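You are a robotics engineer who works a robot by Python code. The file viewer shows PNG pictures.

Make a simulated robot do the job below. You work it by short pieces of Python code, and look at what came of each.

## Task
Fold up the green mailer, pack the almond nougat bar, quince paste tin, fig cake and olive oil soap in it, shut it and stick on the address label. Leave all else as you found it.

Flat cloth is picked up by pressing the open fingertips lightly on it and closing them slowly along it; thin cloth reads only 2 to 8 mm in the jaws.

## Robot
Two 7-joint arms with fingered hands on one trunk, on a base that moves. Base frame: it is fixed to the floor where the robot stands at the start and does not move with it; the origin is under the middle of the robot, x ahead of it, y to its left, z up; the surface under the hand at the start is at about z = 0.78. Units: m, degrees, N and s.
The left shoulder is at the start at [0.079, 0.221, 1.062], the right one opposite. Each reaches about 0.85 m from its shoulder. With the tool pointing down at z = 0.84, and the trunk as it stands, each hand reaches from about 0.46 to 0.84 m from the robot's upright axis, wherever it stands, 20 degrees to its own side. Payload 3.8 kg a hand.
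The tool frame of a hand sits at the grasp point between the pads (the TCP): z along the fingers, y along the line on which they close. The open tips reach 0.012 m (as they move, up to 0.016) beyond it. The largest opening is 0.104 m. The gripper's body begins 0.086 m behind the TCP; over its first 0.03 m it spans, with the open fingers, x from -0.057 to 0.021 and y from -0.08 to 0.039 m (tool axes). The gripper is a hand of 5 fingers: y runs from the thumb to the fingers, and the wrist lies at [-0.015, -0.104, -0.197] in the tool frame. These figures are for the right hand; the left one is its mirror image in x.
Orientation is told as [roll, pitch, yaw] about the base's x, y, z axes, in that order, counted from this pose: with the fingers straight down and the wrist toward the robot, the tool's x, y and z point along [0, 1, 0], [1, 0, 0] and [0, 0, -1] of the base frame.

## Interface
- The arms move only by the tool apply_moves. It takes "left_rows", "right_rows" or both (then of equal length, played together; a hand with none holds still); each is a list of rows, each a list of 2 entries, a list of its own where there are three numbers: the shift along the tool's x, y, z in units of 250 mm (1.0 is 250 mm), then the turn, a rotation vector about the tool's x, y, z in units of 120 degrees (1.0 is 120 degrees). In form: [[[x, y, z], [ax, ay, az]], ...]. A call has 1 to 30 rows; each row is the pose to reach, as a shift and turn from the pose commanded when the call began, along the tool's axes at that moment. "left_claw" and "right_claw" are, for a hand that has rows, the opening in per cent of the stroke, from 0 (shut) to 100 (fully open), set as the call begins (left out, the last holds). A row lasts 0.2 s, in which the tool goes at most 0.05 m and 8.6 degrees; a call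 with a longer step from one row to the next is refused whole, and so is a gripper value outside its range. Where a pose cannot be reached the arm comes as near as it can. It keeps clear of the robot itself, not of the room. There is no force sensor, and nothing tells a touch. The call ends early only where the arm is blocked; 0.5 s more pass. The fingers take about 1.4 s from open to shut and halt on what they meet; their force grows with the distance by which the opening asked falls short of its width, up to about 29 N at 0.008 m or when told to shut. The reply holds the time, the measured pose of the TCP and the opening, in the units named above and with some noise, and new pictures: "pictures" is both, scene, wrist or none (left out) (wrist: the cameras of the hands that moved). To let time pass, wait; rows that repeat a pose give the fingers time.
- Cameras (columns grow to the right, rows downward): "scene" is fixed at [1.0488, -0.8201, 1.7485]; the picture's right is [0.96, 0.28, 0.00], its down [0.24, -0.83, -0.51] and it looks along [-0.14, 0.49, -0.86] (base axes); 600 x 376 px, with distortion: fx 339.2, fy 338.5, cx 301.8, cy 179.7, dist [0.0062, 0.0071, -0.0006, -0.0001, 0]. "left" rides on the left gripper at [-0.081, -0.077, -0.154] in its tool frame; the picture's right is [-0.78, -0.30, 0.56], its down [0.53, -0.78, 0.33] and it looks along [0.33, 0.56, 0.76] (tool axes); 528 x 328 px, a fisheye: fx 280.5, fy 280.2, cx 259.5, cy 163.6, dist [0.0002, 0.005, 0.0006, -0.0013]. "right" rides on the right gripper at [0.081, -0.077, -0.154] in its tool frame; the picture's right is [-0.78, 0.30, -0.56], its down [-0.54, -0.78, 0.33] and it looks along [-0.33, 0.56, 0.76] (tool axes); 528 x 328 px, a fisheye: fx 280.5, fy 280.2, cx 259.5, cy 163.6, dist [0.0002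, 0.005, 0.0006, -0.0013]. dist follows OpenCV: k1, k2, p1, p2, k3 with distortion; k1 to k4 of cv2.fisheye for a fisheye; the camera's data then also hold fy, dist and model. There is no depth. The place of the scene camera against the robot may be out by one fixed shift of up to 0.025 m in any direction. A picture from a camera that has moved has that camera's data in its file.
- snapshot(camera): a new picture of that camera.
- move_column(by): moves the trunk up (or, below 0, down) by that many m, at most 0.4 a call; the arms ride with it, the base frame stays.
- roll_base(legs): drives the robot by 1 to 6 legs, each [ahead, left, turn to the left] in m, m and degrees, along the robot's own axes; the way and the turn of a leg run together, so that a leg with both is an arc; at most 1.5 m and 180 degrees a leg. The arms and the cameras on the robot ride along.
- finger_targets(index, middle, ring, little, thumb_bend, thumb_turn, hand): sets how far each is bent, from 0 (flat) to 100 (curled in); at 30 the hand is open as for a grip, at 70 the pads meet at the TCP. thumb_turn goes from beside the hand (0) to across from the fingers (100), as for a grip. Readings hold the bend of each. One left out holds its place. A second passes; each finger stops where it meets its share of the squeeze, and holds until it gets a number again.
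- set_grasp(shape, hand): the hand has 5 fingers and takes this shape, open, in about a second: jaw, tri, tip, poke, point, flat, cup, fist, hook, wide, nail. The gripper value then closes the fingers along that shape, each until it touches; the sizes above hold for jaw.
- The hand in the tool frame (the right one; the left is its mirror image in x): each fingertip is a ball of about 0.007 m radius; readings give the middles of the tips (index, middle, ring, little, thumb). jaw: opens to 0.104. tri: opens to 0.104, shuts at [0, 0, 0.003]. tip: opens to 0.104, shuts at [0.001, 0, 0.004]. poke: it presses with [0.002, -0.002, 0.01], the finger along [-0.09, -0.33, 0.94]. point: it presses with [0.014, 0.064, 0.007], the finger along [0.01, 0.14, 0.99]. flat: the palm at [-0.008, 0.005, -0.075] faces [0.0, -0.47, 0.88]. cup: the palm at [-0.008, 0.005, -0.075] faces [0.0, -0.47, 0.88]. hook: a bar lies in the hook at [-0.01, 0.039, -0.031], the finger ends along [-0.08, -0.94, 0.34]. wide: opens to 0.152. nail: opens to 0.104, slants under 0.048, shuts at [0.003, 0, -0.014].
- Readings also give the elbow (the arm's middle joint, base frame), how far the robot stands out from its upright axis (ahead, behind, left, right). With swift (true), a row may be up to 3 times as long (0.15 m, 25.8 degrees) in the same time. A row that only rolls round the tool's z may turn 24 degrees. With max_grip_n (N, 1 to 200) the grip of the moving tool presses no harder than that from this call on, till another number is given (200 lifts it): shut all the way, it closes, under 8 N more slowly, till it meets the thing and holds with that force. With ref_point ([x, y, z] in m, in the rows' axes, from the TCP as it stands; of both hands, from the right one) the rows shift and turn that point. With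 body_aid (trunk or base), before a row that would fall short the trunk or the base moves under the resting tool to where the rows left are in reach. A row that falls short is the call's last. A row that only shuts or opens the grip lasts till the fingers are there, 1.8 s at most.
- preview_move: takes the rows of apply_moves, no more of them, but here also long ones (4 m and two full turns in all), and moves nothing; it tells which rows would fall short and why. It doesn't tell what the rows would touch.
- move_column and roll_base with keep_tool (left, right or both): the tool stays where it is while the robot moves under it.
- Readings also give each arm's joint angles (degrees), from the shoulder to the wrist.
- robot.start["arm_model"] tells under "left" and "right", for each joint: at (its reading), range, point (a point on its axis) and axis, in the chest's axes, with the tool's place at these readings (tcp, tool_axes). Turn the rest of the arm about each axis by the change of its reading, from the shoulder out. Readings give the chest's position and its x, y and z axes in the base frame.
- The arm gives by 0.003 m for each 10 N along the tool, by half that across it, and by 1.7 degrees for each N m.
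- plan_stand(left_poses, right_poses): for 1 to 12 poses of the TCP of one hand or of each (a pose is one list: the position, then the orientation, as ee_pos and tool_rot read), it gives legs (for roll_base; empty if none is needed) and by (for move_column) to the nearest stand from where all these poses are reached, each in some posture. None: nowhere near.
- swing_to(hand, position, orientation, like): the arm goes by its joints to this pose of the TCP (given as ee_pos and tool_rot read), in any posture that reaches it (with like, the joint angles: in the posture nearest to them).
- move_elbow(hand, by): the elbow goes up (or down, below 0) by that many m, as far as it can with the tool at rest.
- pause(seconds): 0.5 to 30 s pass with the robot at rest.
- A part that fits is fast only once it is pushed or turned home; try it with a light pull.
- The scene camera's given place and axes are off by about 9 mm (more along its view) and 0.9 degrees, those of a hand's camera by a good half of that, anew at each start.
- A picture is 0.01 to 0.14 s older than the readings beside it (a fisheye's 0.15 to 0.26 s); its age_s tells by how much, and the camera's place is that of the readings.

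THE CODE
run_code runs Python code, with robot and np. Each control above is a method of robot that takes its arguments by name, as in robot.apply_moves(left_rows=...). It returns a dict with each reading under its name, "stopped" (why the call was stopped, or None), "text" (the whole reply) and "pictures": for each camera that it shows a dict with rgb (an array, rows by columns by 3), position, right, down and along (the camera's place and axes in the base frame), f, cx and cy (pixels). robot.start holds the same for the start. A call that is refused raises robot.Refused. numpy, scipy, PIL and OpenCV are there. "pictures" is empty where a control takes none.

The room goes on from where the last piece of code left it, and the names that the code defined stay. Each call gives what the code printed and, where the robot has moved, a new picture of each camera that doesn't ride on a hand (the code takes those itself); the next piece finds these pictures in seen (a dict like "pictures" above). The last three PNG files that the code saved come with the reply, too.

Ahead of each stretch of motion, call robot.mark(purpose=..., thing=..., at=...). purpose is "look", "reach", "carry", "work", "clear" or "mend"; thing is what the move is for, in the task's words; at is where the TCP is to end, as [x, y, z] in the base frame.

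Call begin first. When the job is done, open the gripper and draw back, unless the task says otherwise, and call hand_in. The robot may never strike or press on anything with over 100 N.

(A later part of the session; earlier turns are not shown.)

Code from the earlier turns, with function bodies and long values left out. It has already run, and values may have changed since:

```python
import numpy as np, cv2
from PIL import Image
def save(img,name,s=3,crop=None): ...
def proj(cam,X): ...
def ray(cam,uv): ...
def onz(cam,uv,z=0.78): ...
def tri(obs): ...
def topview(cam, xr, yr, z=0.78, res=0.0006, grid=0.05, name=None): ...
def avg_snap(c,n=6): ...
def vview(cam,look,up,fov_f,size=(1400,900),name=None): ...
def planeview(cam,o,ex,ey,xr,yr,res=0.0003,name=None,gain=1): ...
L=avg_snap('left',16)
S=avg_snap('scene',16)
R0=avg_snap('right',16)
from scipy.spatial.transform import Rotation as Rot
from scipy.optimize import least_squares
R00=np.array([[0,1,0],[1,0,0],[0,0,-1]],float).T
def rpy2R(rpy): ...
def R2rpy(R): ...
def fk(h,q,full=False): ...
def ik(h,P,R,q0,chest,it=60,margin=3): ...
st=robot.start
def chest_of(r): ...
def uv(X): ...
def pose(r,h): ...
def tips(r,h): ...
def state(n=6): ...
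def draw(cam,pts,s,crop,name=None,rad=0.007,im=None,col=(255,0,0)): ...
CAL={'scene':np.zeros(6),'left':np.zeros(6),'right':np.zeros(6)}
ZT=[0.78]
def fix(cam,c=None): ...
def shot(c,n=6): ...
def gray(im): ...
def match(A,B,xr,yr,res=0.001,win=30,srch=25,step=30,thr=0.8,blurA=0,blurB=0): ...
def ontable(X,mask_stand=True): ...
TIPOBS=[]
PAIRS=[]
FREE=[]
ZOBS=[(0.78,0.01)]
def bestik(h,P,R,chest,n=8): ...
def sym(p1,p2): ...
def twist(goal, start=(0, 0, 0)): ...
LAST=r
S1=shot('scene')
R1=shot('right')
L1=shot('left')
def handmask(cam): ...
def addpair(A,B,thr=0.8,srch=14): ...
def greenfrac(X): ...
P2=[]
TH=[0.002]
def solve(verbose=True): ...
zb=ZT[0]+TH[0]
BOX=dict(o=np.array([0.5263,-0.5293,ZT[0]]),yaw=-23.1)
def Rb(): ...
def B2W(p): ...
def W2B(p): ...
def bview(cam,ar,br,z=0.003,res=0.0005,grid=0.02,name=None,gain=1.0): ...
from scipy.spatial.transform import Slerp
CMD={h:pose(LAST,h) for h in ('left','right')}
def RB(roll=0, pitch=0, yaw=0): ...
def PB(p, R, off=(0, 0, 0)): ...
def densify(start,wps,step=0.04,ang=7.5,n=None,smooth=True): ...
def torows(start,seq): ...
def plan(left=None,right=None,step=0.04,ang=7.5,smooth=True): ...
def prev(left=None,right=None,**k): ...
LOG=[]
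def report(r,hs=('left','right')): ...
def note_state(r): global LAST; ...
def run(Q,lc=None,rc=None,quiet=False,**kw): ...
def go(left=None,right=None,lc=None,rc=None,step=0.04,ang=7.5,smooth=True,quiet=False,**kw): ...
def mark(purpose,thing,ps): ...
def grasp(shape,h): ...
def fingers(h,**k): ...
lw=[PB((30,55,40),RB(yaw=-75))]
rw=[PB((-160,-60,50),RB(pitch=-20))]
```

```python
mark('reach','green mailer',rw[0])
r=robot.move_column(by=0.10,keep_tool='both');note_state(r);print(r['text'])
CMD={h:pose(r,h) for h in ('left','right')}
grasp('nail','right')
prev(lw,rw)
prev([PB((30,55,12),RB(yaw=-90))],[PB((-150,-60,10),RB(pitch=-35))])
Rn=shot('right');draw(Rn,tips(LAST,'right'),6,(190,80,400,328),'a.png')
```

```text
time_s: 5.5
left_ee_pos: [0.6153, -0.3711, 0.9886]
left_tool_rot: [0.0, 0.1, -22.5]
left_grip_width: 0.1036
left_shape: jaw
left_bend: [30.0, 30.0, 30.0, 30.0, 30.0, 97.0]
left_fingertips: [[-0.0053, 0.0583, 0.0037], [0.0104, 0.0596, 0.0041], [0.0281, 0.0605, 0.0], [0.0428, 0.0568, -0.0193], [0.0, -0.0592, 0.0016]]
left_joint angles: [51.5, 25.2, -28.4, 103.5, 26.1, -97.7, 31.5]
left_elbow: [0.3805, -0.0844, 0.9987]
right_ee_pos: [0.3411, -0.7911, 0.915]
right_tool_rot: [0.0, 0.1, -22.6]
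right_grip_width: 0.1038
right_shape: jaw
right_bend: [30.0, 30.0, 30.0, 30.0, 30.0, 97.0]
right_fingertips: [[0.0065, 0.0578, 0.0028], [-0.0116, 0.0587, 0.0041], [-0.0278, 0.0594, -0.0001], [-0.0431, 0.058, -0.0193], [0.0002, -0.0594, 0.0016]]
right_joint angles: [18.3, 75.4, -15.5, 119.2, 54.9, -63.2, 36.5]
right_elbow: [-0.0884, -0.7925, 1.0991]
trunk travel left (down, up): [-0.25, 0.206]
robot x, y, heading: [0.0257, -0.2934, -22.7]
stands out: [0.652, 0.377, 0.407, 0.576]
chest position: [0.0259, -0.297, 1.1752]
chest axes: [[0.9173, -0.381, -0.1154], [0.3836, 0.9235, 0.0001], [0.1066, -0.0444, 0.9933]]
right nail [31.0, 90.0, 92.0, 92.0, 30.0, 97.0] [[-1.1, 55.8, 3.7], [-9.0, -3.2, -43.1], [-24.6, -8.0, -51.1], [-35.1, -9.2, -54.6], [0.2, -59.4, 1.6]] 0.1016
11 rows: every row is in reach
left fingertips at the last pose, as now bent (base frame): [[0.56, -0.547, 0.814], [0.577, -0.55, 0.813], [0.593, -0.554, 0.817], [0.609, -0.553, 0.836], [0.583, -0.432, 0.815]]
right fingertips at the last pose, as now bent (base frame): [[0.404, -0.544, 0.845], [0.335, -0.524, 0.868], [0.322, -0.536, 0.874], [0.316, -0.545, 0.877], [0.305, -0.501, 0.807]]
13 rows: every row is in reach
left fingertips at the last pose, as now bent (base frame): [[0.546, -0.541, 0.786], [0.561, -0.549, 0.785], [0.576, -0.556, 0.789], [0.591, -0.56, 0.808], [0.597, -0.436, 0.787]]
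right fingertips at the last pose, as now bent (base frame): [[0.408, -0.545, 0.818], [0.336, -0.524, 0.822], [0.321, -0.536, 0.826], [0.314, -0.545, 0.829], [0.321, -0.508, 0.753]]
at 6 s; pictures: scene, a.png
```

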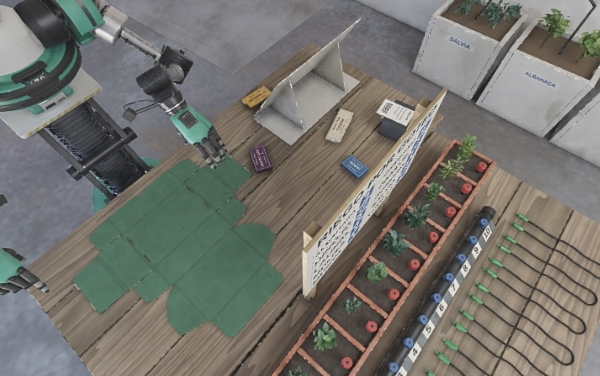

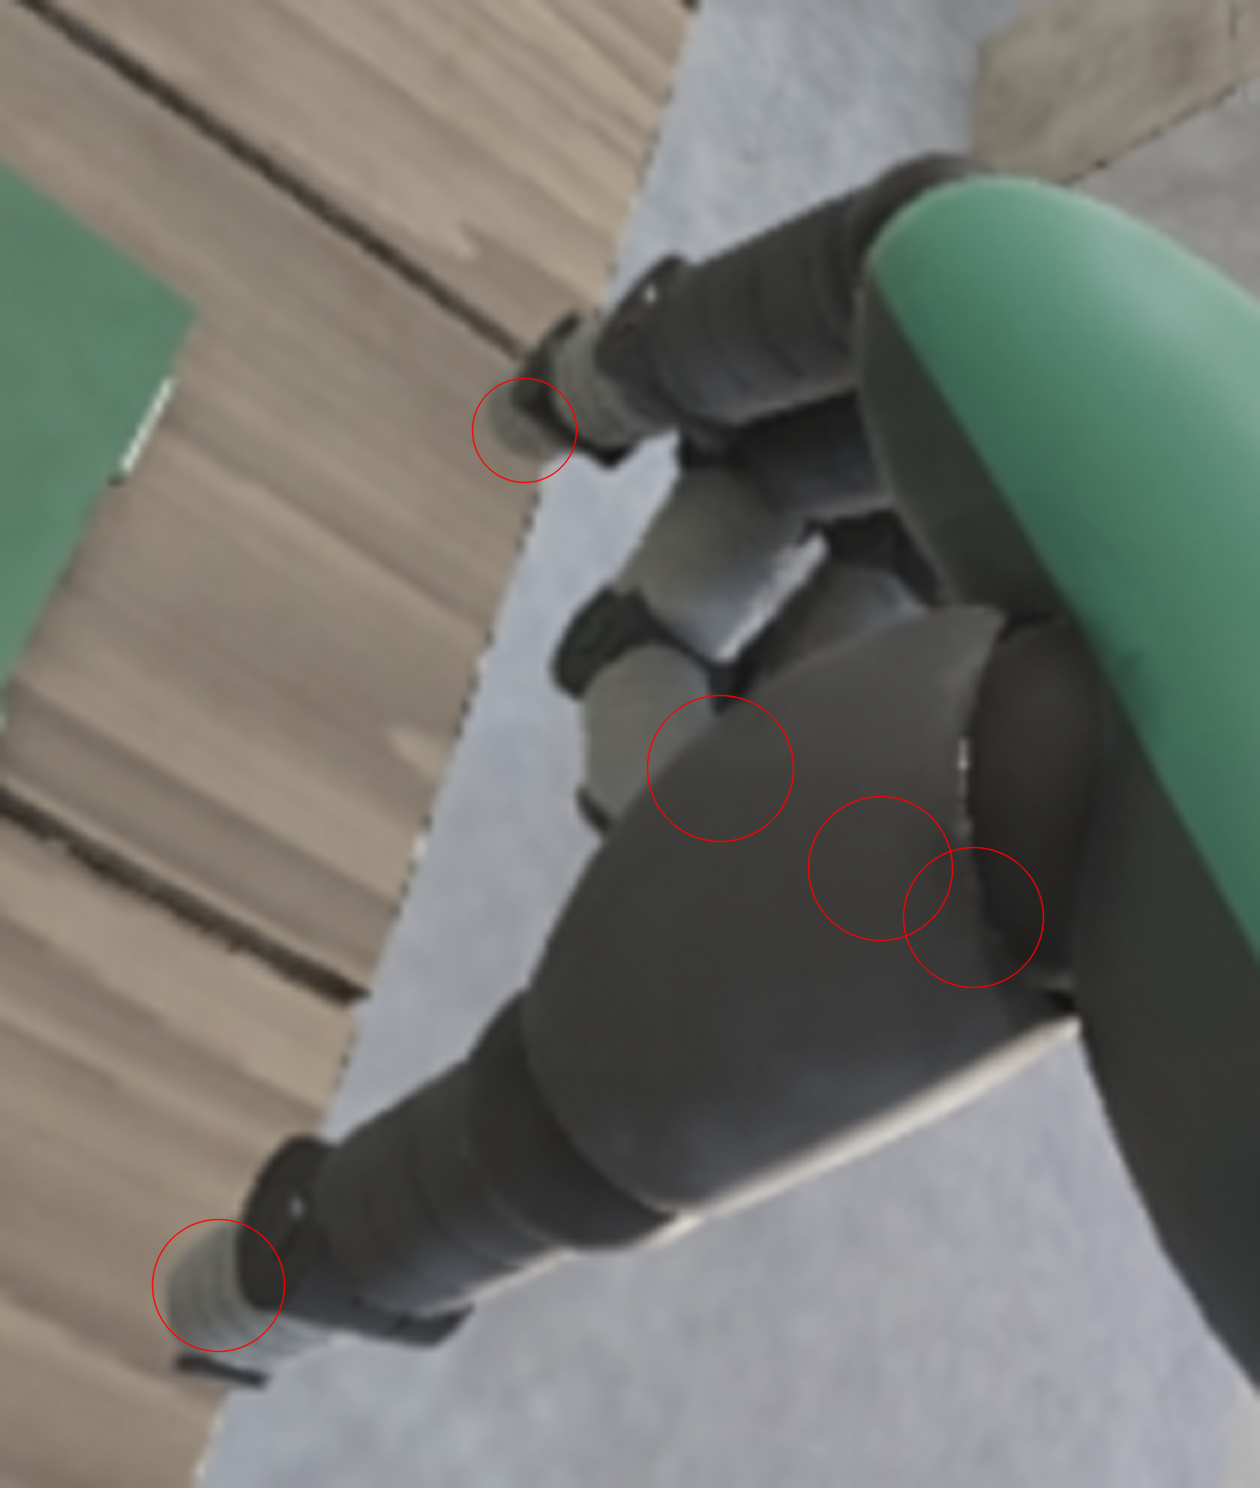

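```python
lw=[PB((35,60,45),RB(yaw=-100))]
rw=[PB((-140,-150,95),RB(pitch=-12)),PB((-160,-55,40),RB(pitch=-25))]
r=prev(lw,rw)
if 'every row is in reach' in r['text']:
    mark('reach','green mailer',rw[-1])
    go(lw,rw,lc=60,rc=38)
    print(LAST['right_fingertips'])
    Rn=shot('right');Ln=shot('left');draw(Rn,tips(LAST,'right'),6,(160,80,400,328),'a.png');draw(Ln,tips(LAST,'right'),3,(0,0,528,328),'b.png')
```

```text
14 rows: every row is in reach
left fingertips at the last pose, as now bent (base frame): [[0.544, -0.533, 0.819], [0.558, -0.543, 0.818], [0.571, -0.553, 0.822], [0.586, -0.559, 0.841], [0.613, -0.438, 0.82]]
right fingertips at the last pose, as now bent (base frame): [[0.405, -0.538, 0.84], [0.334, -0.518, 0.856], [0.321, -0.53, 0.862], [0.314, -0.539, 0.865], [0.308, -0.498, 0.792]]
MSG ["left joints allow a turn about the tool's z of: [0.0, -180.0]", "right joints allow a turn about the tool's z of: [80.0, -320.0]"]
left tcp [31.8 59.2 44.3] err [-3.2 -0.8 -0.7] [-0.1  0.  -0.1] w 0.0637 bend [46.0, 46.0, 46.0, 47.0, 45.0, 99.0] q [66.1, 4.4, -38.9, 37.4, 71.6, -84.9, -83.8]
   tips [[19.2, 23.0, 40.5], [36.1, 20.2, 40.1], [51.9, 15.8, 43.6], [65.7, 14.8, 55.4], [38.6, 97.9, 41.0]]
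right tcp [-159.8  -55.2   40.6] err [ 0.2 -0.2  0.6] [ 0.   0.3 -0.1] w 0.0399 bend [64.0, 93.0, 95.0, 96.0, 44.0, 100.0] q [7.1, 37.8, -54.4, 131.8, -34.8, -72.7, 69.1]
   tips [[-140.5, -54.0, 63.6], [-182.5, -65.2, 81.9], [-189.2, -80.7, 87.2], [-192.6, -91.2, 94.0], [-190.3, -54.7, 42.6]]
[[0.0013, 0.0272, -0.0128], [-0.01, -0.0033, -0.047], [-0.0255, -0.0072, -0.0546], [-0.036, -0.0074, -0.0622], [0.0005, -0.0268, -0.0146]]
at 10 s; pictures: scene, a.png, b.png
```

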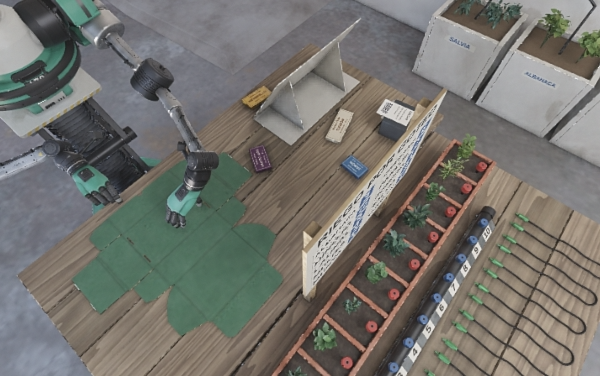

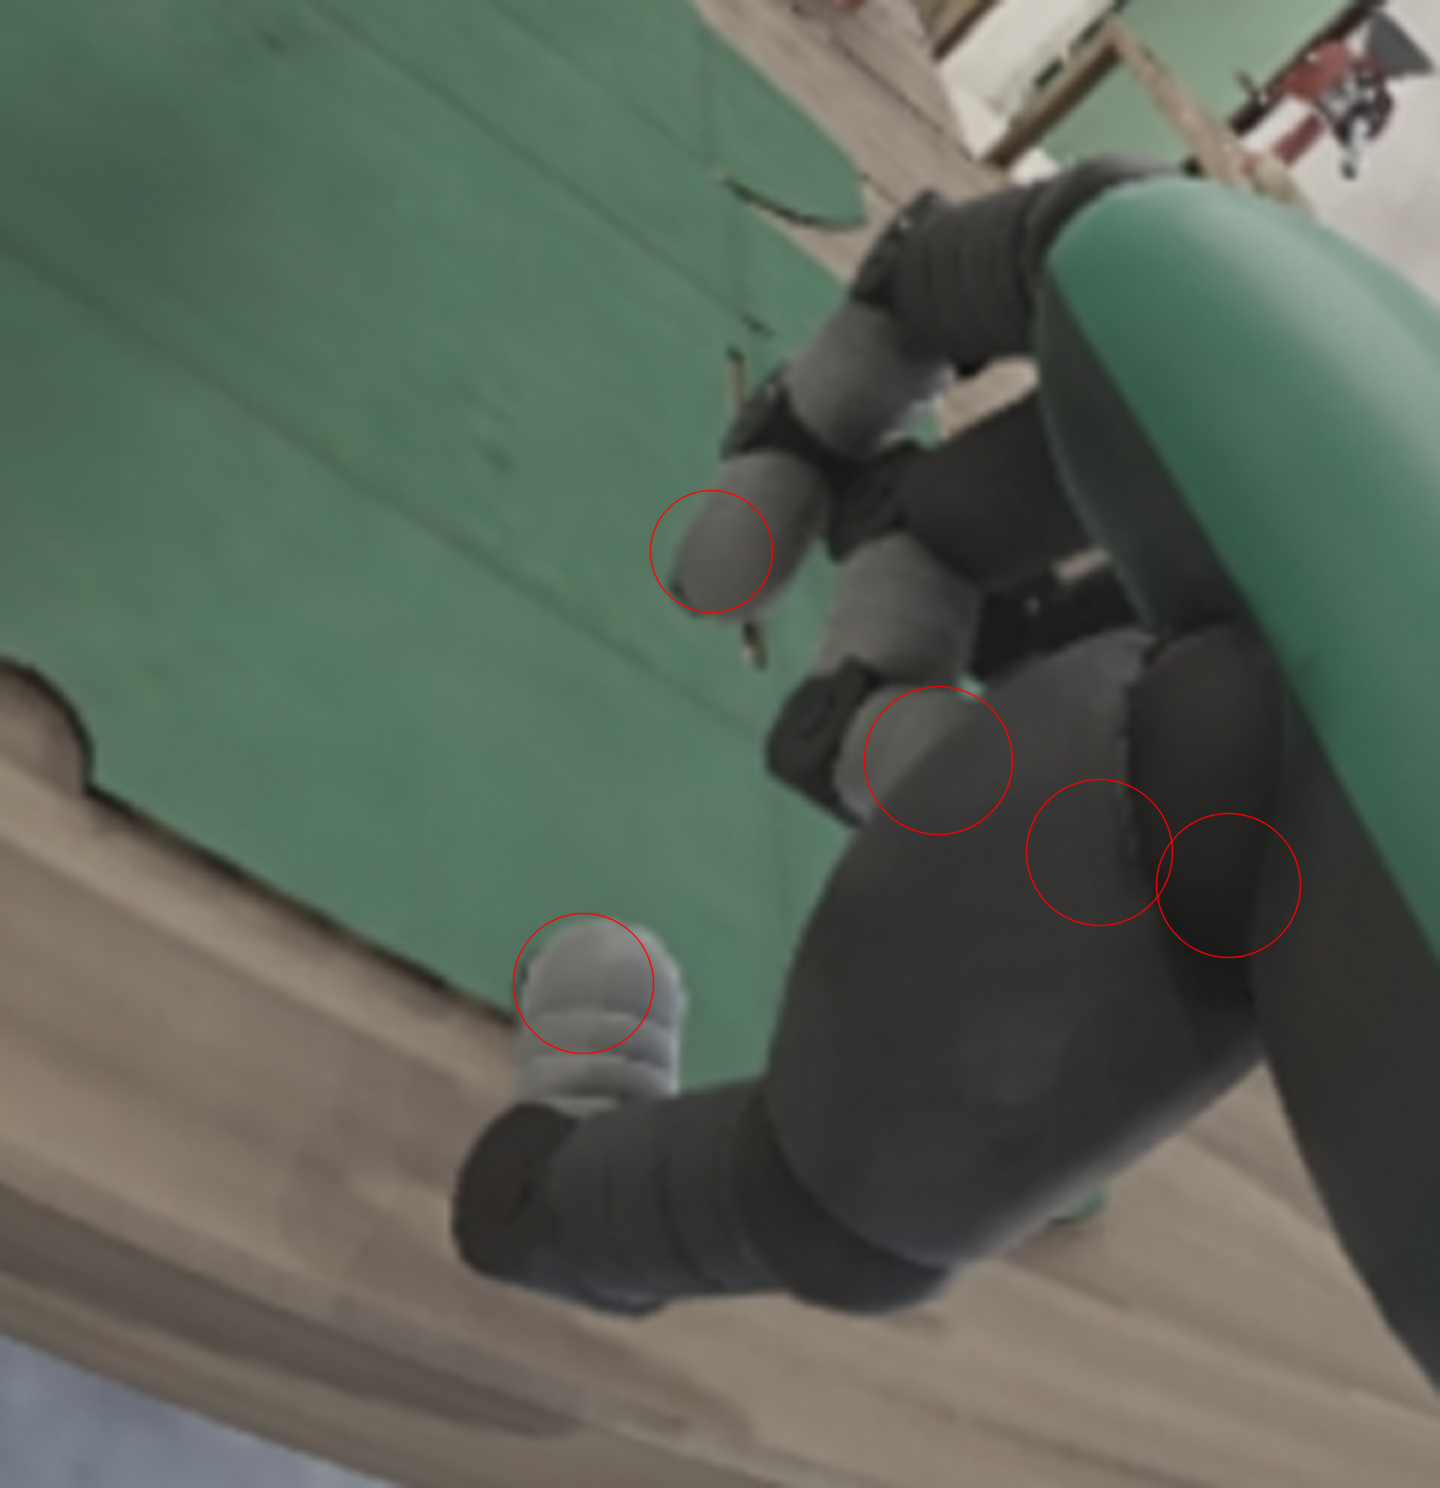

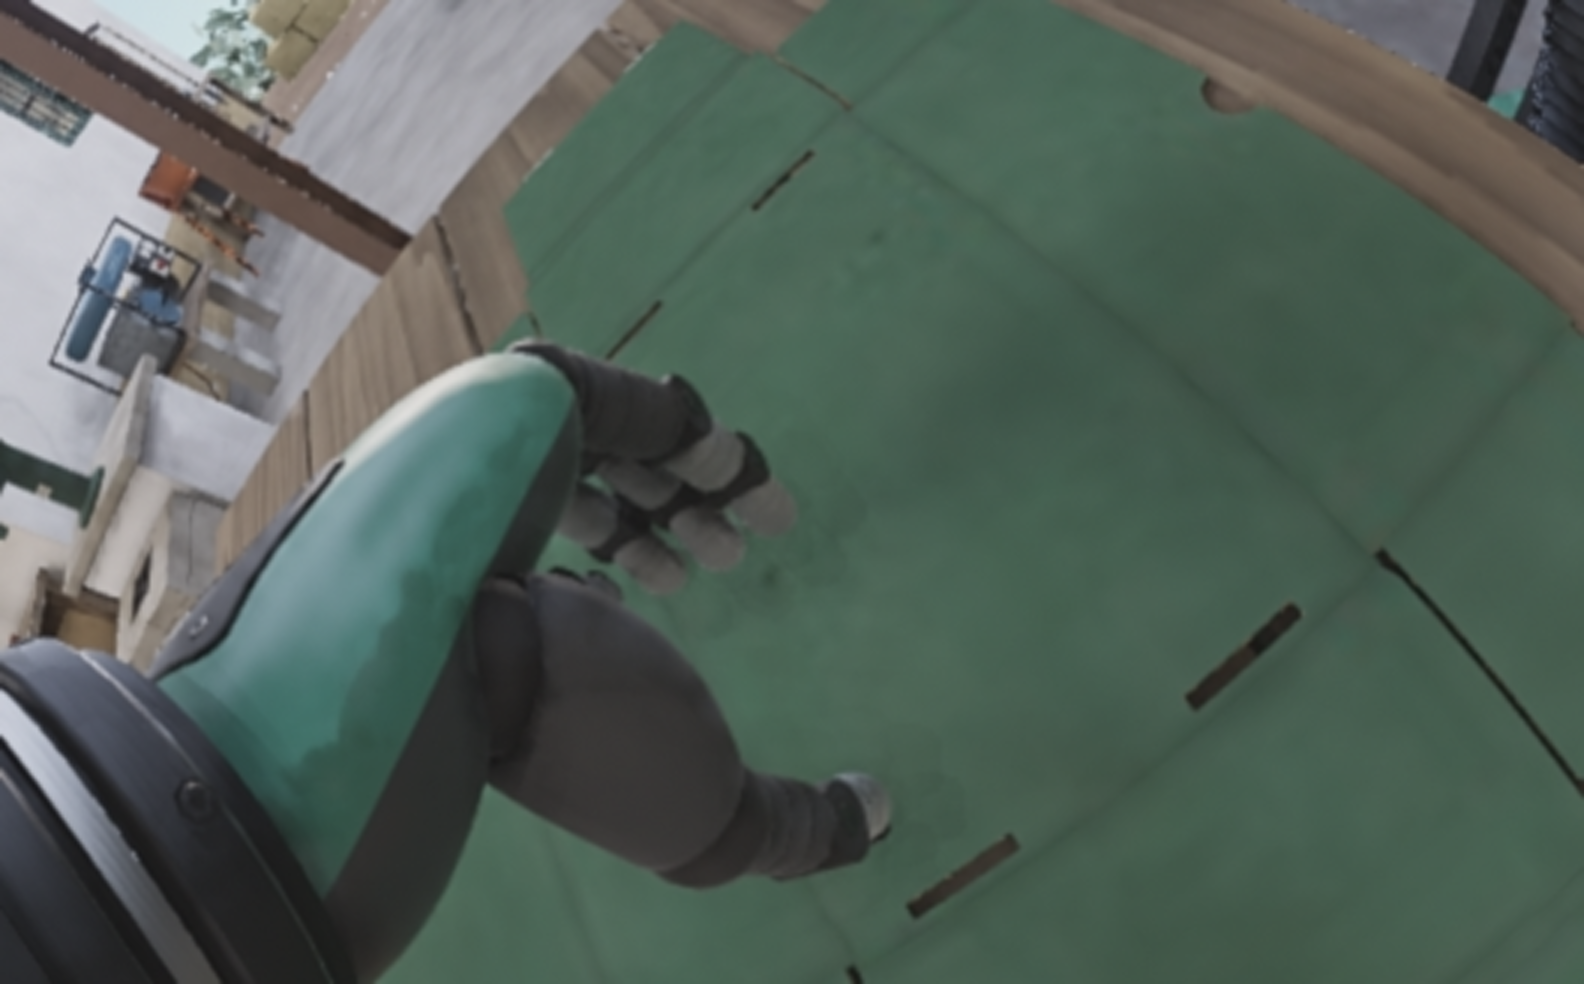

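```python
def intool(cam,r,h,px,x0):
    cam=fix(cam);p,R=pose(r,h);o=R.T@(cam['position']-p);v=ray(cam,px)[0]@R
    return ((o+v*(x0/1000-o[0])/v[0])*1000).round(1)
f=lambda p,c:(np.array(p)+.5)/6-.5+c
print('nail shape')
for nm,p,x in [('thumb IP',(507,1195),9),('thumb tip',(605,985),0),('thumb end',(612,918),0),('nail corner',(525,970),4.5),('idx DIP',(760,410),8),('idx PIP',(895,240),10),('idx tip',(728,568),1),('idx nail',(677,588),5)]:
    print(nm,intool(Rn,LAST,'right',f(p,[160,80]),x))
print('jaw open')
for nm,p,x in [('thumb IP',(278,1222),9),('nail a',(178,1360),4.5),('nail b',(265,1383),4.5),('nail b',(265,1383),-4.5),('idx PIP',(620,318),15),('idx DIP',(520,345),13)]:
    print(nm,intool(R0,st,'right',f(p,[190,80]),x))
Sn=shot('scene',10);draw(Sn,tips(LAST,'right'),14,(50,150,140,220),'a.png')
# side view of plane x=0 in tool frame
def toolplane(cam,r,h,x0,name):
    p,R=pose(r,h);im=planeview(fix(cam),p+R[:,0]*x0/1000,R[:,1],-R[:,2],(-0.09,0.09),(-0.03,0.11),res=0.00015,gain=1.4)
    im=np.ascontiguousarray(im)
    for y in range(-80,90,10):
        for z in range(-100,30,10):
            cv2.drawMarker(im,(int((y+90)/.15),int((z+110)/.15)),(255,255,0) if y and z else (255,0,0),cv2.MARKER_CROSS,5,1)
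    Image.fromarray(im).save(name)
toolplane(Rn,LAST,'right',4,'b.png');toolplane(R0,st,'right',4,'c.png')
```

```text
nail shape
thumb IP [  9.  -52.6 -29.3]
thumb tip [  0.  -27.1 -18. ]
thumb end [  0.  -19.3 -15.1]
nail corner [  4.5 -26.6  -9.6]
idx DIP [  8.   37.3 -25.9]
idx PIP [ 10.   49.7 -46.8]
idx tip [  1.   23.2 -17.3]
idx nail [  5.   18.8 -14.9]
jaw open
thumb IP [  9.  -53.2 -16.5]
nail a [  4.5 -67.1   2. ]
nail b [  4.5 -67.4 -16. ]
nail b [ -4.5 -66.2   0.2]
idx PIP [ 15.   42.8 -34.6]
idx DIP [13.  54.5 -9.1]
at 10 s; pictures: a.png, b.png, c.png
```

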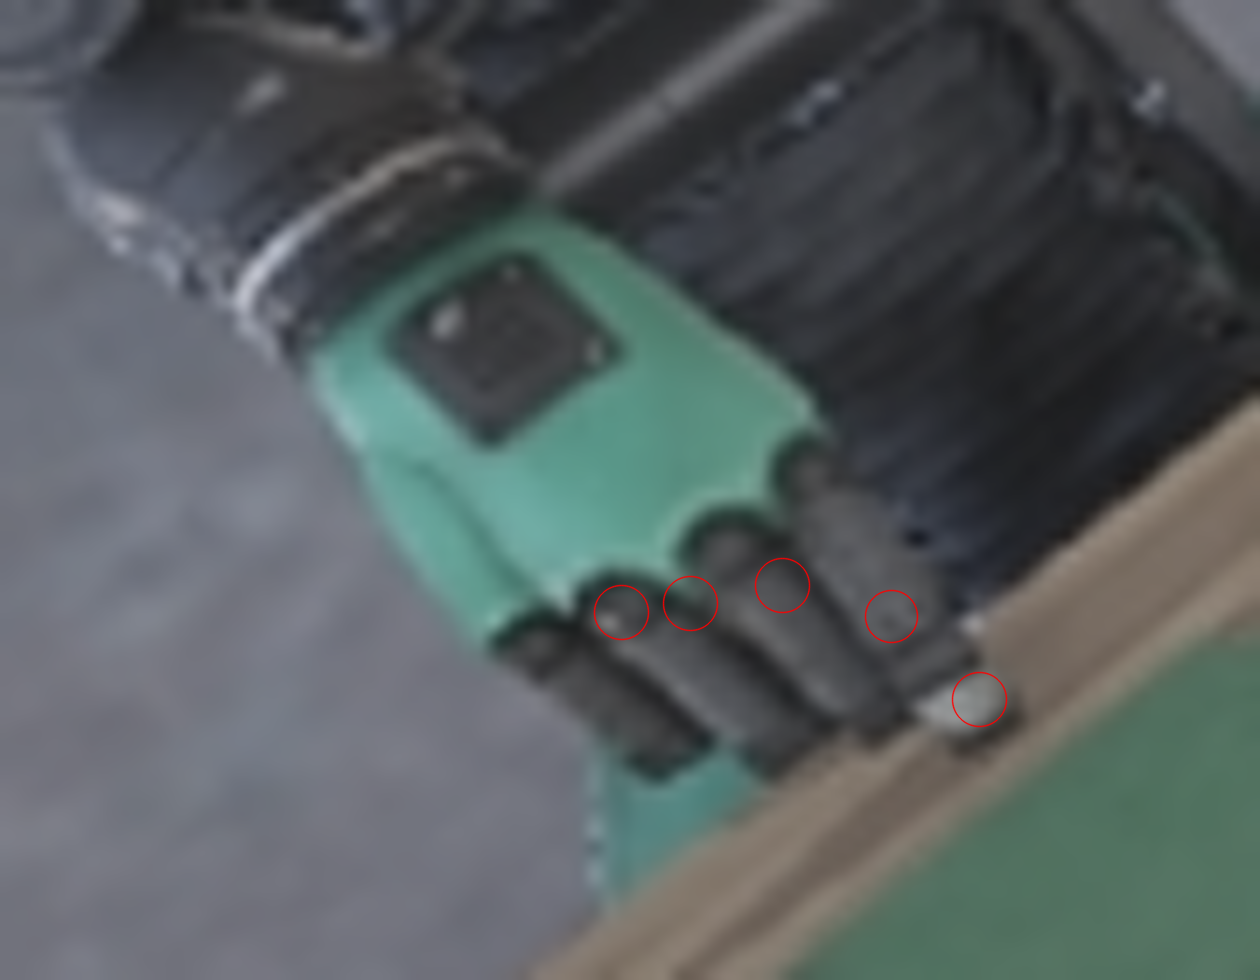

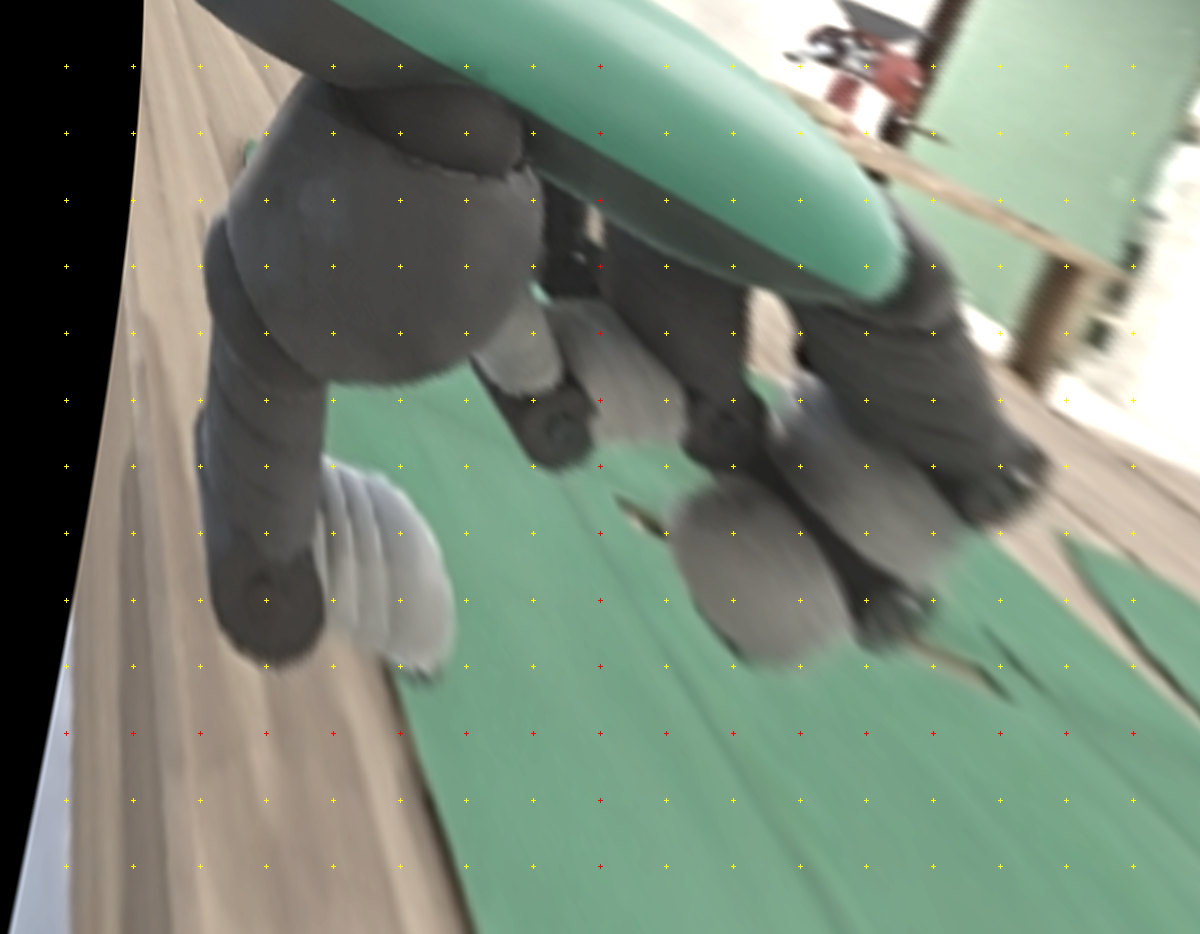

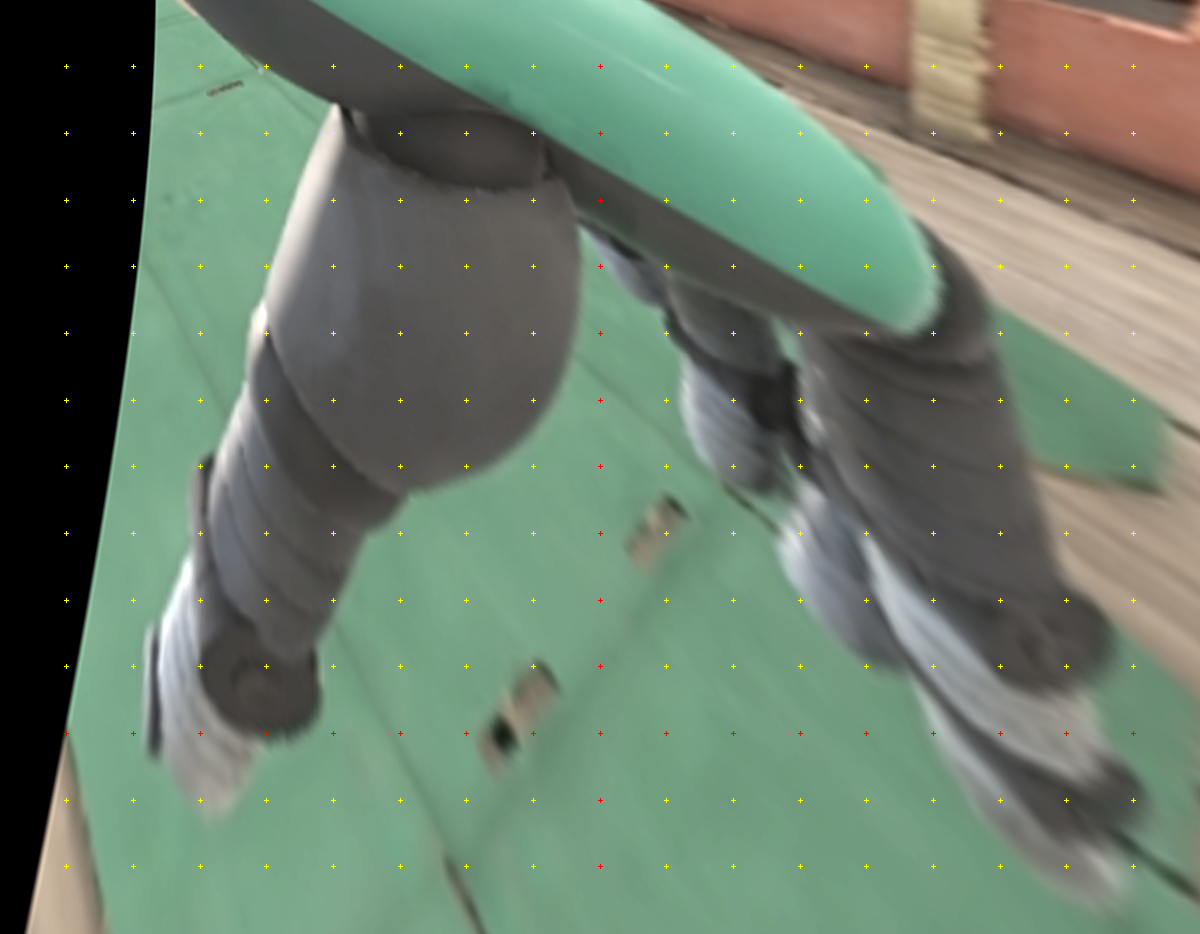

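```python
NAIL=(0.5,-26,-6.5)
lw=[PB((22,58,24),RB(yaw=-85)),PB((22,58,12.5),RB(yaw=-85))]
rw=[PB((-174,-55,14),RB(pitch=-10),NAIL),PB((-174,-55,1.5),RB(pitch=-10),NAIL)]
r=prev(lw,rw)
if 'every row is in reach' in r['text']:
    mark('reach','green mailer',rw[-1])
    go(lw,rw,step=0.012)
    print(LAST['right_fingertips'],LAST['left_fingertips'])
    Rn=shot('right');Ln=shot('left');draw(Rn,tips(LAST,'right'),6,(160,80,400,328),'a.png');draw(Ln,tips(LAST,'right'),3,(0,0,528,328),'b.png')
```

```text
3 rows: every row is in reach
left fingertips at the last pose, as now bent (base frame): [[0.55, -0.519, 0.785], [0.567, -0.524, 0.785], [0.582, -0.53, 0.79], [0.596, -0.533, 0.801], [0.58, -0.447, 0.786]]
right fingertips at the last pose, as now bent (base frame): [[0.391, -0.532, 0.796], [0.354, -0.527, 0.824], [0.344, -0.54, 0.831], [0.337, -0.549, 0.838], [0.342, -0.511, 0.788]]
MSG ["left joints allow a turn about the tool's z of: [20.0, -170.0]", "right joints allow a turn about the tool's z of: [80.0, -270.0]"]
left tcp [20.3 57.  18.3] err [-1.7 -1.   5.8] [-0.1 -0.2  0.1] w 0.0636 bend [46.0, 46.0, 46.0, 48.0, 45.0, 99.0] q [54.8, 10.3, -38.0, 55.5, 66.9, -76.0, -65.3]
   tips [[17.6, 18.7, 14.5], [34.7, 20.4, 14.2], [51.0, 20.4, 17.7], [64.1, 24.7, 30.1], [15.9, 96.7, 14.7]]
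right tcp [-147.1  -57.1    1.5] err [ 0.2 -1.6  1.8] [-0.2 -0.1 -0.1] w 0.0399 bend [64.0, 93.0, 95.0, 96.0, 44.0, 100.0] q [12.9, 34.0, -50.4, 124.6, -14.3, -75.8, 61.2]
   tips [[-122.6, -55.8, 18.8], [-158.6, -66.9, 47.2], [-163.8, -82.4, 54.0], [-165.4, -92.8, 61.5], [-176.0, -56.5, 11.1]]
[[0.0013, 0.0272, -0.0128], [-0.01, -0.0033, -0.047], [-0.0255, -0.0072, -0.0546], [-0.036, -0.0074, -0.0622], [0.0005, -0.0268, -0.0146]] [[-0.0061, 0.0379, 0.0038], [0.0111, 0.0377, 0.0042], [0.0274, 0.0392, 0.0007], [0.0408, 0.0361, -0.0116], [-0.0008, -0.0399, 0.0035]]
at 12 s; pictures: scene, a.png, b.png
```

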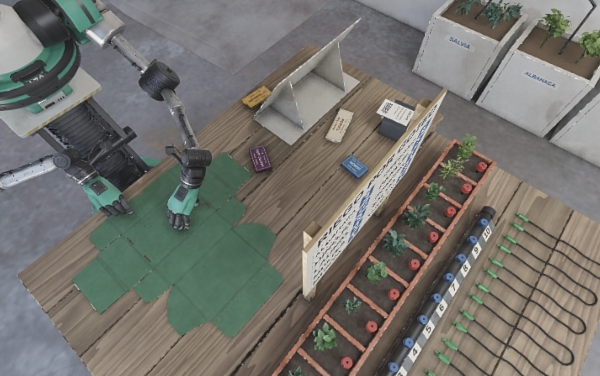

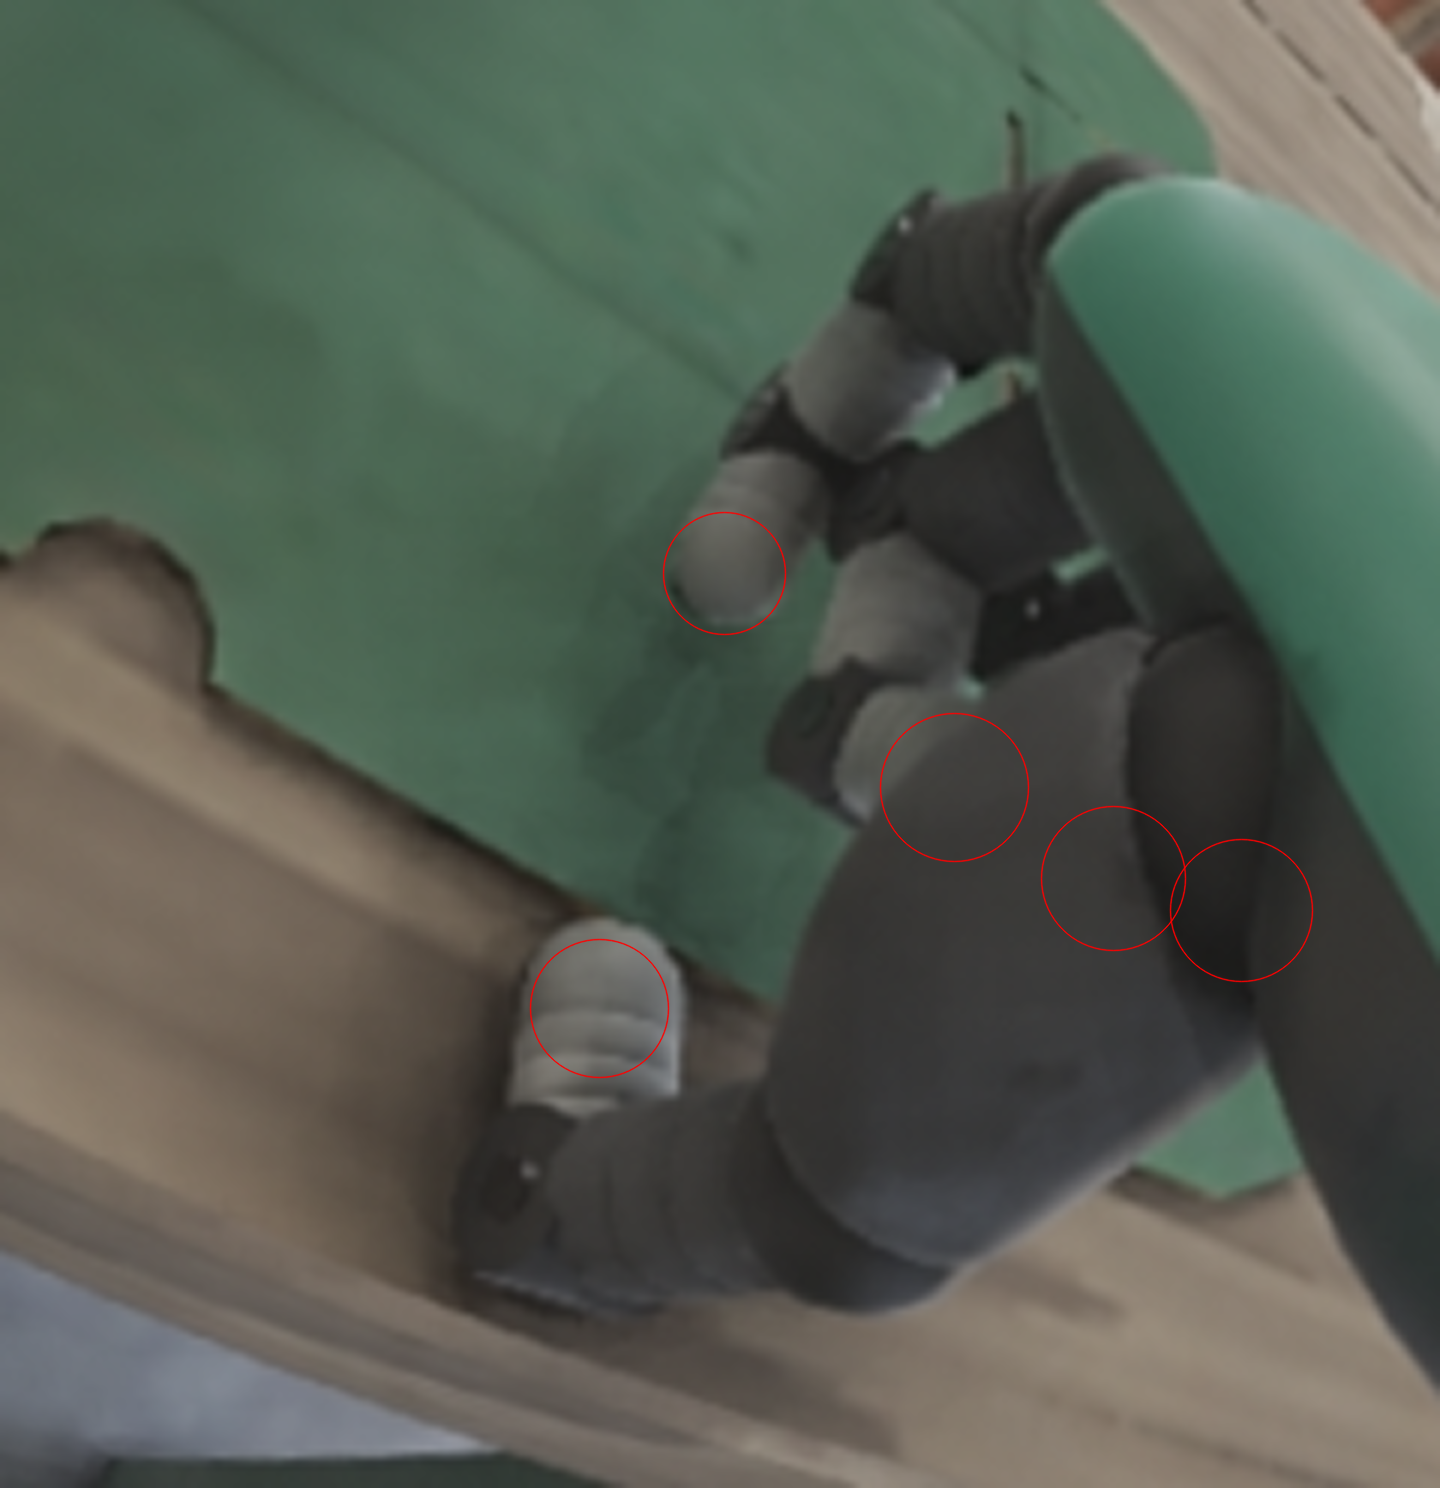

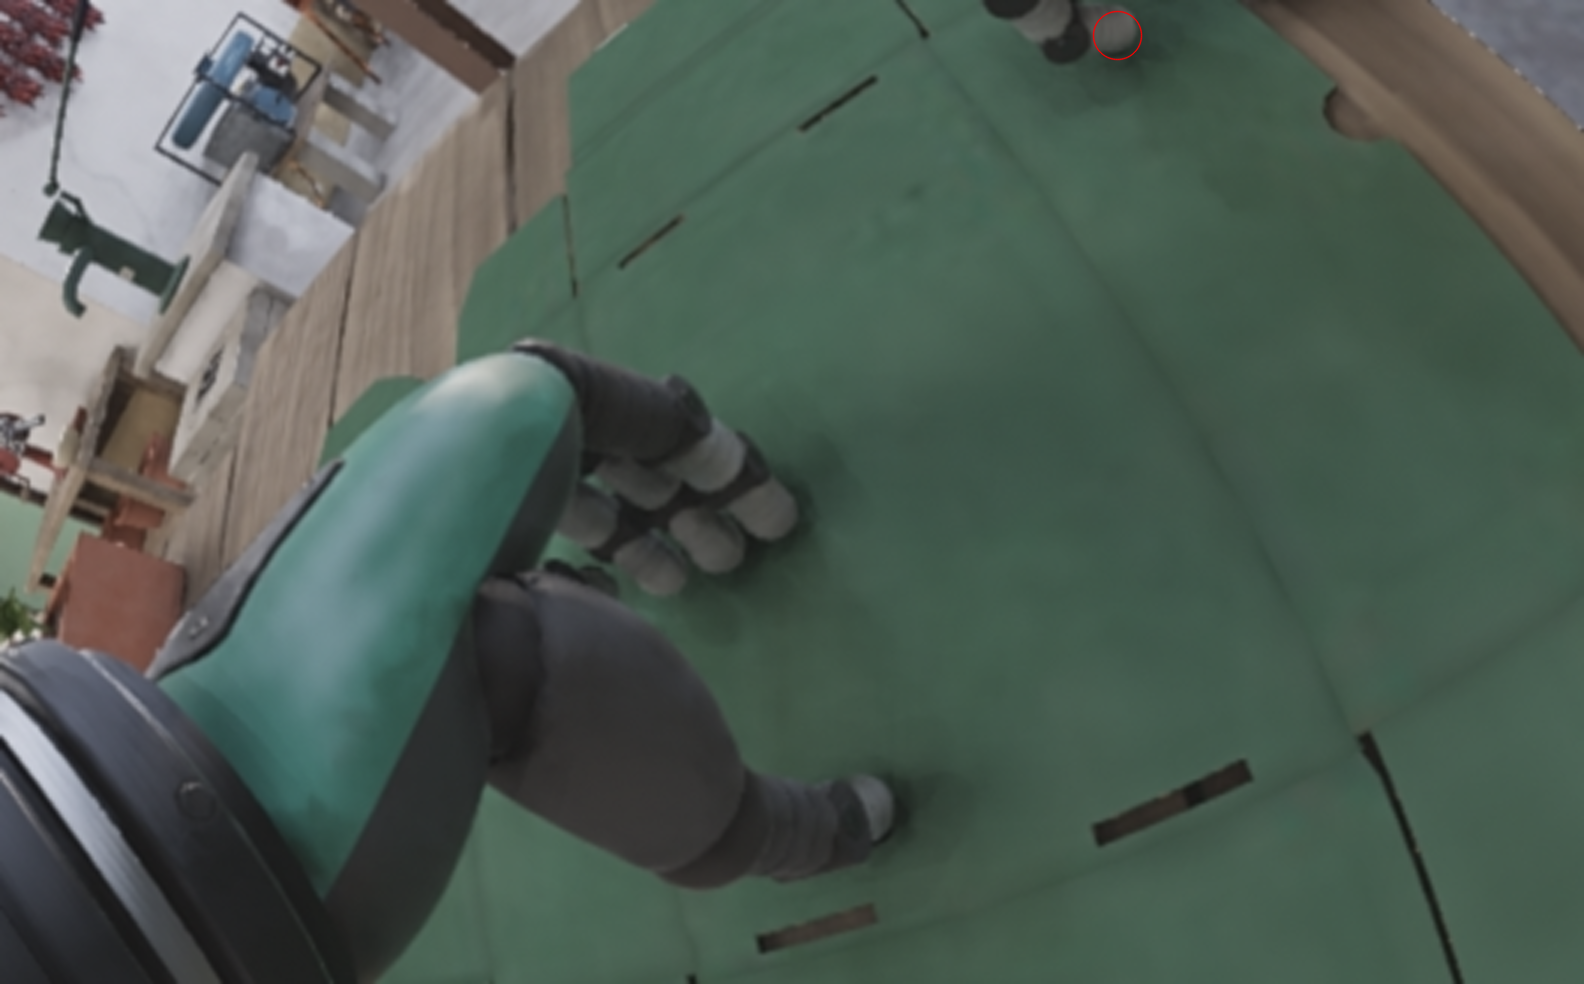

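```python
for c in ('left','right'):
    ps=np.array([robot.snapshot(camera=c)['pictures'][c]['position'] for i in range(8)]);print(c,(ps*1000).round(1))
def fkpose(r,h):
    cp,cR=chest_of(r);p,R=fk(h,r[h+'_joint angles']);return cR@p+cp,cR@R
for r in [st]+LOG:
    print([((fkpose(r,h)[0]-pose(r,h)[0])*1000).round(1) for h in ('left','right')],r['chest position'],r['robot x, y, heading'])
for cam,r,h in [(R0,st,'right'),(Rn,LAST,'right'),(L,st,'left'),(Ln,LAST,'left')]:
    cam=cam.get('raw',cam);p,R=pose(r,h);print(h,(R.T@(cam['position']-p)*1000).round(1),(R.T@cam['along']).round(4))
```

```text
left [[ 512.9 -387.7  948.9]
 [ 512.9 -387.7  948.9]
 [ 512.9 -387.7  948.9]
 [ 512.9 -387.7  948.9]
 [ 512.9 -387.7  948.9]
 [ 512.9 -387.7  948.9]
 [ 512.9 -387.7  948.9]
 [ 512.9 -387.7  948.9]]
right [[ 307.4 -407.1  915.3]
 [ 307.4 -407.1  915.3]
 [ 307.4 -407.1  915.3]
 [ 307.4 -407.1  915.3]
 [ 307.4 -407.1  915.3]
 [ 307.4 -407.1  915.3]
 [ 307.4 -407.1  915.3]
 [ 307.4 -407.1  915.3]]
[array([0. , 0.2, 0.4]), array([-0.1, -0.2, -0.9])] [0.0408, 0.0003, 1.0722] [-0.0009, 0.002, 0.2]
[array([-1. ,  0.3, -2.1]), array([-0.6, -0.9,  0.2])] [0.0259, -0.297, 1.1752] [0.0257, -0.2934, -22.7]
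[array([ 0.2,  0.4, -0.3]), array([-0.6, -0.7,  0.7])] [0.0256, -0.2968, 1.1752] [0.0256, -0.2934, -22.7]
[array([1.4, 0.7, 0.4]), array([-1.3, -0. ,  1. ])] [0.0254, -0.2959, 1.178] [0.0256, -0.2934, -22.7]
[array([-0.1,  0.5,  0.1]), array([-0.8,  0.6,  0.5])] [0.0236, -0.2951, 1.1784] [0.0256, -0.2934, -22.7]
right [  82.1  -77.2 -150.7] [-0.3325  0.5582  0.7601]
right [  82.9  -76.7 -153. ] [-0.3348  0.5569  0.7602]
left [ -81.6  -79.1 -154.9] [0.3342 0.5554 0.7614]
left [ -81.2  -75.3 -154.1] [0.335  0.5561 0.7606]
at 12 s; pictures: none, as the robot has not moved
```

```python
MOUNT={}
for h,cam,r in [('right',Rn,LAST),('left',Ln,LAST)]:
    cam=cam['raw'];p,R=pose(r,h);M=R.T@np.array([cam['right'],cam['down'],cam['along']]).T
    MOUNT[h]=(np.array([0.081 if h=='right' else -0.081,-0.077,-0.154]),M)
for h,cam in (('right',R0),('left',L)):
    p,R=pose(st,h);M=R.T@np.array([cam['right'],cam['down'],cam['along']]).T
    MOUNT[h]=(MOUNT[h][0],Rot.from_matrix([M,MOUNT[h][1]]).mean().as_matrix())
def bestpose(r,h):
    a=pose(r,h);b=fkpose(r,h);return (a[0]+b[0])/2,Rot.from_matrix([a[1],b[1]]).mean().as_matrix()
def repose(q,r):
    h=q['name'];p,R=bestpose(r,h);q=dict(q)
    q['position']=0.75*(p+R@MOUNT[h][0])+0.25*q['position']
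    Rc=Rot.from_matrix([R@MOUNT[h][1],np.array([q['right'],q['down'],q['along']]).T]).mean().as_matrix()
    q['right'],q['down'],q['along']=Rc.T;return q
def shot(c,n=5):
    q=avg_snap(c,n);q['name']=c
    if c!='scene':q=repose(q,LAST)
    return fix(q)
R2=shot('right');L2=shot('left');R0b=repose(R0,st);Lb=repose(L,st)
def tips(r,h):
    p,R=bestpose(r,h);return p+np.array(r[h+'_fingertips'])@R.T
TIPOBS=[]
tr=tips(st,'right');tl=tips(st,'left')
for i,p in enumerate([(510,392),(607,467),(720,517),(893,545),(237,1303)]): TIPOBS.append((R0b,tr[i],(np.array(p)+.5)/6-.5+[190,80],1.5))
for i,p in zip([0,1,2,4],[(588,412),(494,484),(386,532),(875,1305)]): TIPOBS.append((Lb,tl[i],(np.array(p)+.5)/6-.5+[150,80],1.5))
for i,p in zip([4,0],[(230,440),(647,537)]): TIPOBS.append((S,tl[i],(np.array(p)+.5)/14-.5+[225,0],1.0))
tr=tips(LAST,'right');tl=tips(LAST,'left')
for i,p in zip([0,4],[(728,570),(603,992)]): TIPOBS.append((R2,tr[i],(np.array(p)+.5)/6-.5+[160,80],1.5))
for i,p in zip([0,1,2],[(768,512),(716,543),(660,568)]): TIPOBS.append((L2,tl[i],(np.array(p)+.5)/3-.5,1.5))
P2=[(R0b if A is R0 else A,B,pa,pb,k) for A,B,pa,pb,k in P2]
def addgreen(A,B,srch=7):
    m=match(handmask(A),handmask(B),(0.3,0.8),(-0.85,-0.25),thr=0.75,step=10,win=18,srch=srch)
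    m=[x for x in m if greenfrac(x[2])>0.97 and np.linalg.norm((W2B(x[2])-[0.02,0.06,0])[:2])>0.07]
    if len(m)>3:P2.append((A,B,np.array([x[0] for x in m]),np.array([x[1] for x in m]),1))
    return len(m)
print([addgreen(a,b) for a,b in [(L2,L1),(L2,R1),(L2,S1),(R2,L1),(R2,S1),(R2,L2)]])
ZOBS=[(0.780,0.001)]
solve()
bview(L2,(-0.2,0.1),(-0.3,0.2),z=ZT[0]+TH[0]-BOX['o'][2],res=0.0004,name='a.png',gain=1.5)
bview(R2,(-0.22,0.2),(-0.2,0.2),z=ZT[0]+TH[0]-BOX['o'][2],res=0.0004,name='b.png',gain=1.5)
save(R2['rgb'],'c.png',3)
```

```text
[44, 0, 49, 2, 0, 0]
x mm/mrad [  1.4 -21.4 -14.9  -7.4  -8.1 -14.3  -2.4   0.7   0.    7.2   6.3  11.7   0.7   0.4  -1.5  -9.   -3.8   2.5 778.2   3. ]
right scene 1 32 med mm 1.0 [-0.6 -0.1]
right scene 0 92 med mm 1.1 [0.7 0.1]
right scene 1 130 med mm 0.7 [0.6 0.1]
right scene 0 64 med mm 2.2 [-1.   1.1]
left scene 1 332 med mm 0.5 [-0. -0.]
left scene 0 27 med mm 1.6 [ 0.3 -0.2]
right left 1 25 med mm 0.4 [-0.2 -0. ]
right left 0 62 med mm 0.8 [0.2 0.4]
right left 1 58 med mm 0.6 [ 0.1 -0.4]
right left 0 6 med mm 0.8 [-0.8  0.2]
left left 1 44 med mm 0.5 [0.3 0. ]
left scene 1 49 med mm 0.6 [-0.4 -0.3]
[(-1.0, -0.1), (-1.0, -0.5), (-2.0, -0.7), (-1.9, -1.7), (0.5, -1.8), (-1.1, 0.8), (-0.2, -1.3), (-1.2, 0.0), (-1.4, 0.6), (-1.3, -0.9), (-0.8, -0.0), (-0.5, -1.0), (-0.4, 0.6), (0.1, -0.8), (0.6, 1.3), (0.6, 1.0)]
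at 12 s; pictures: a.png, b.png, c.png
```

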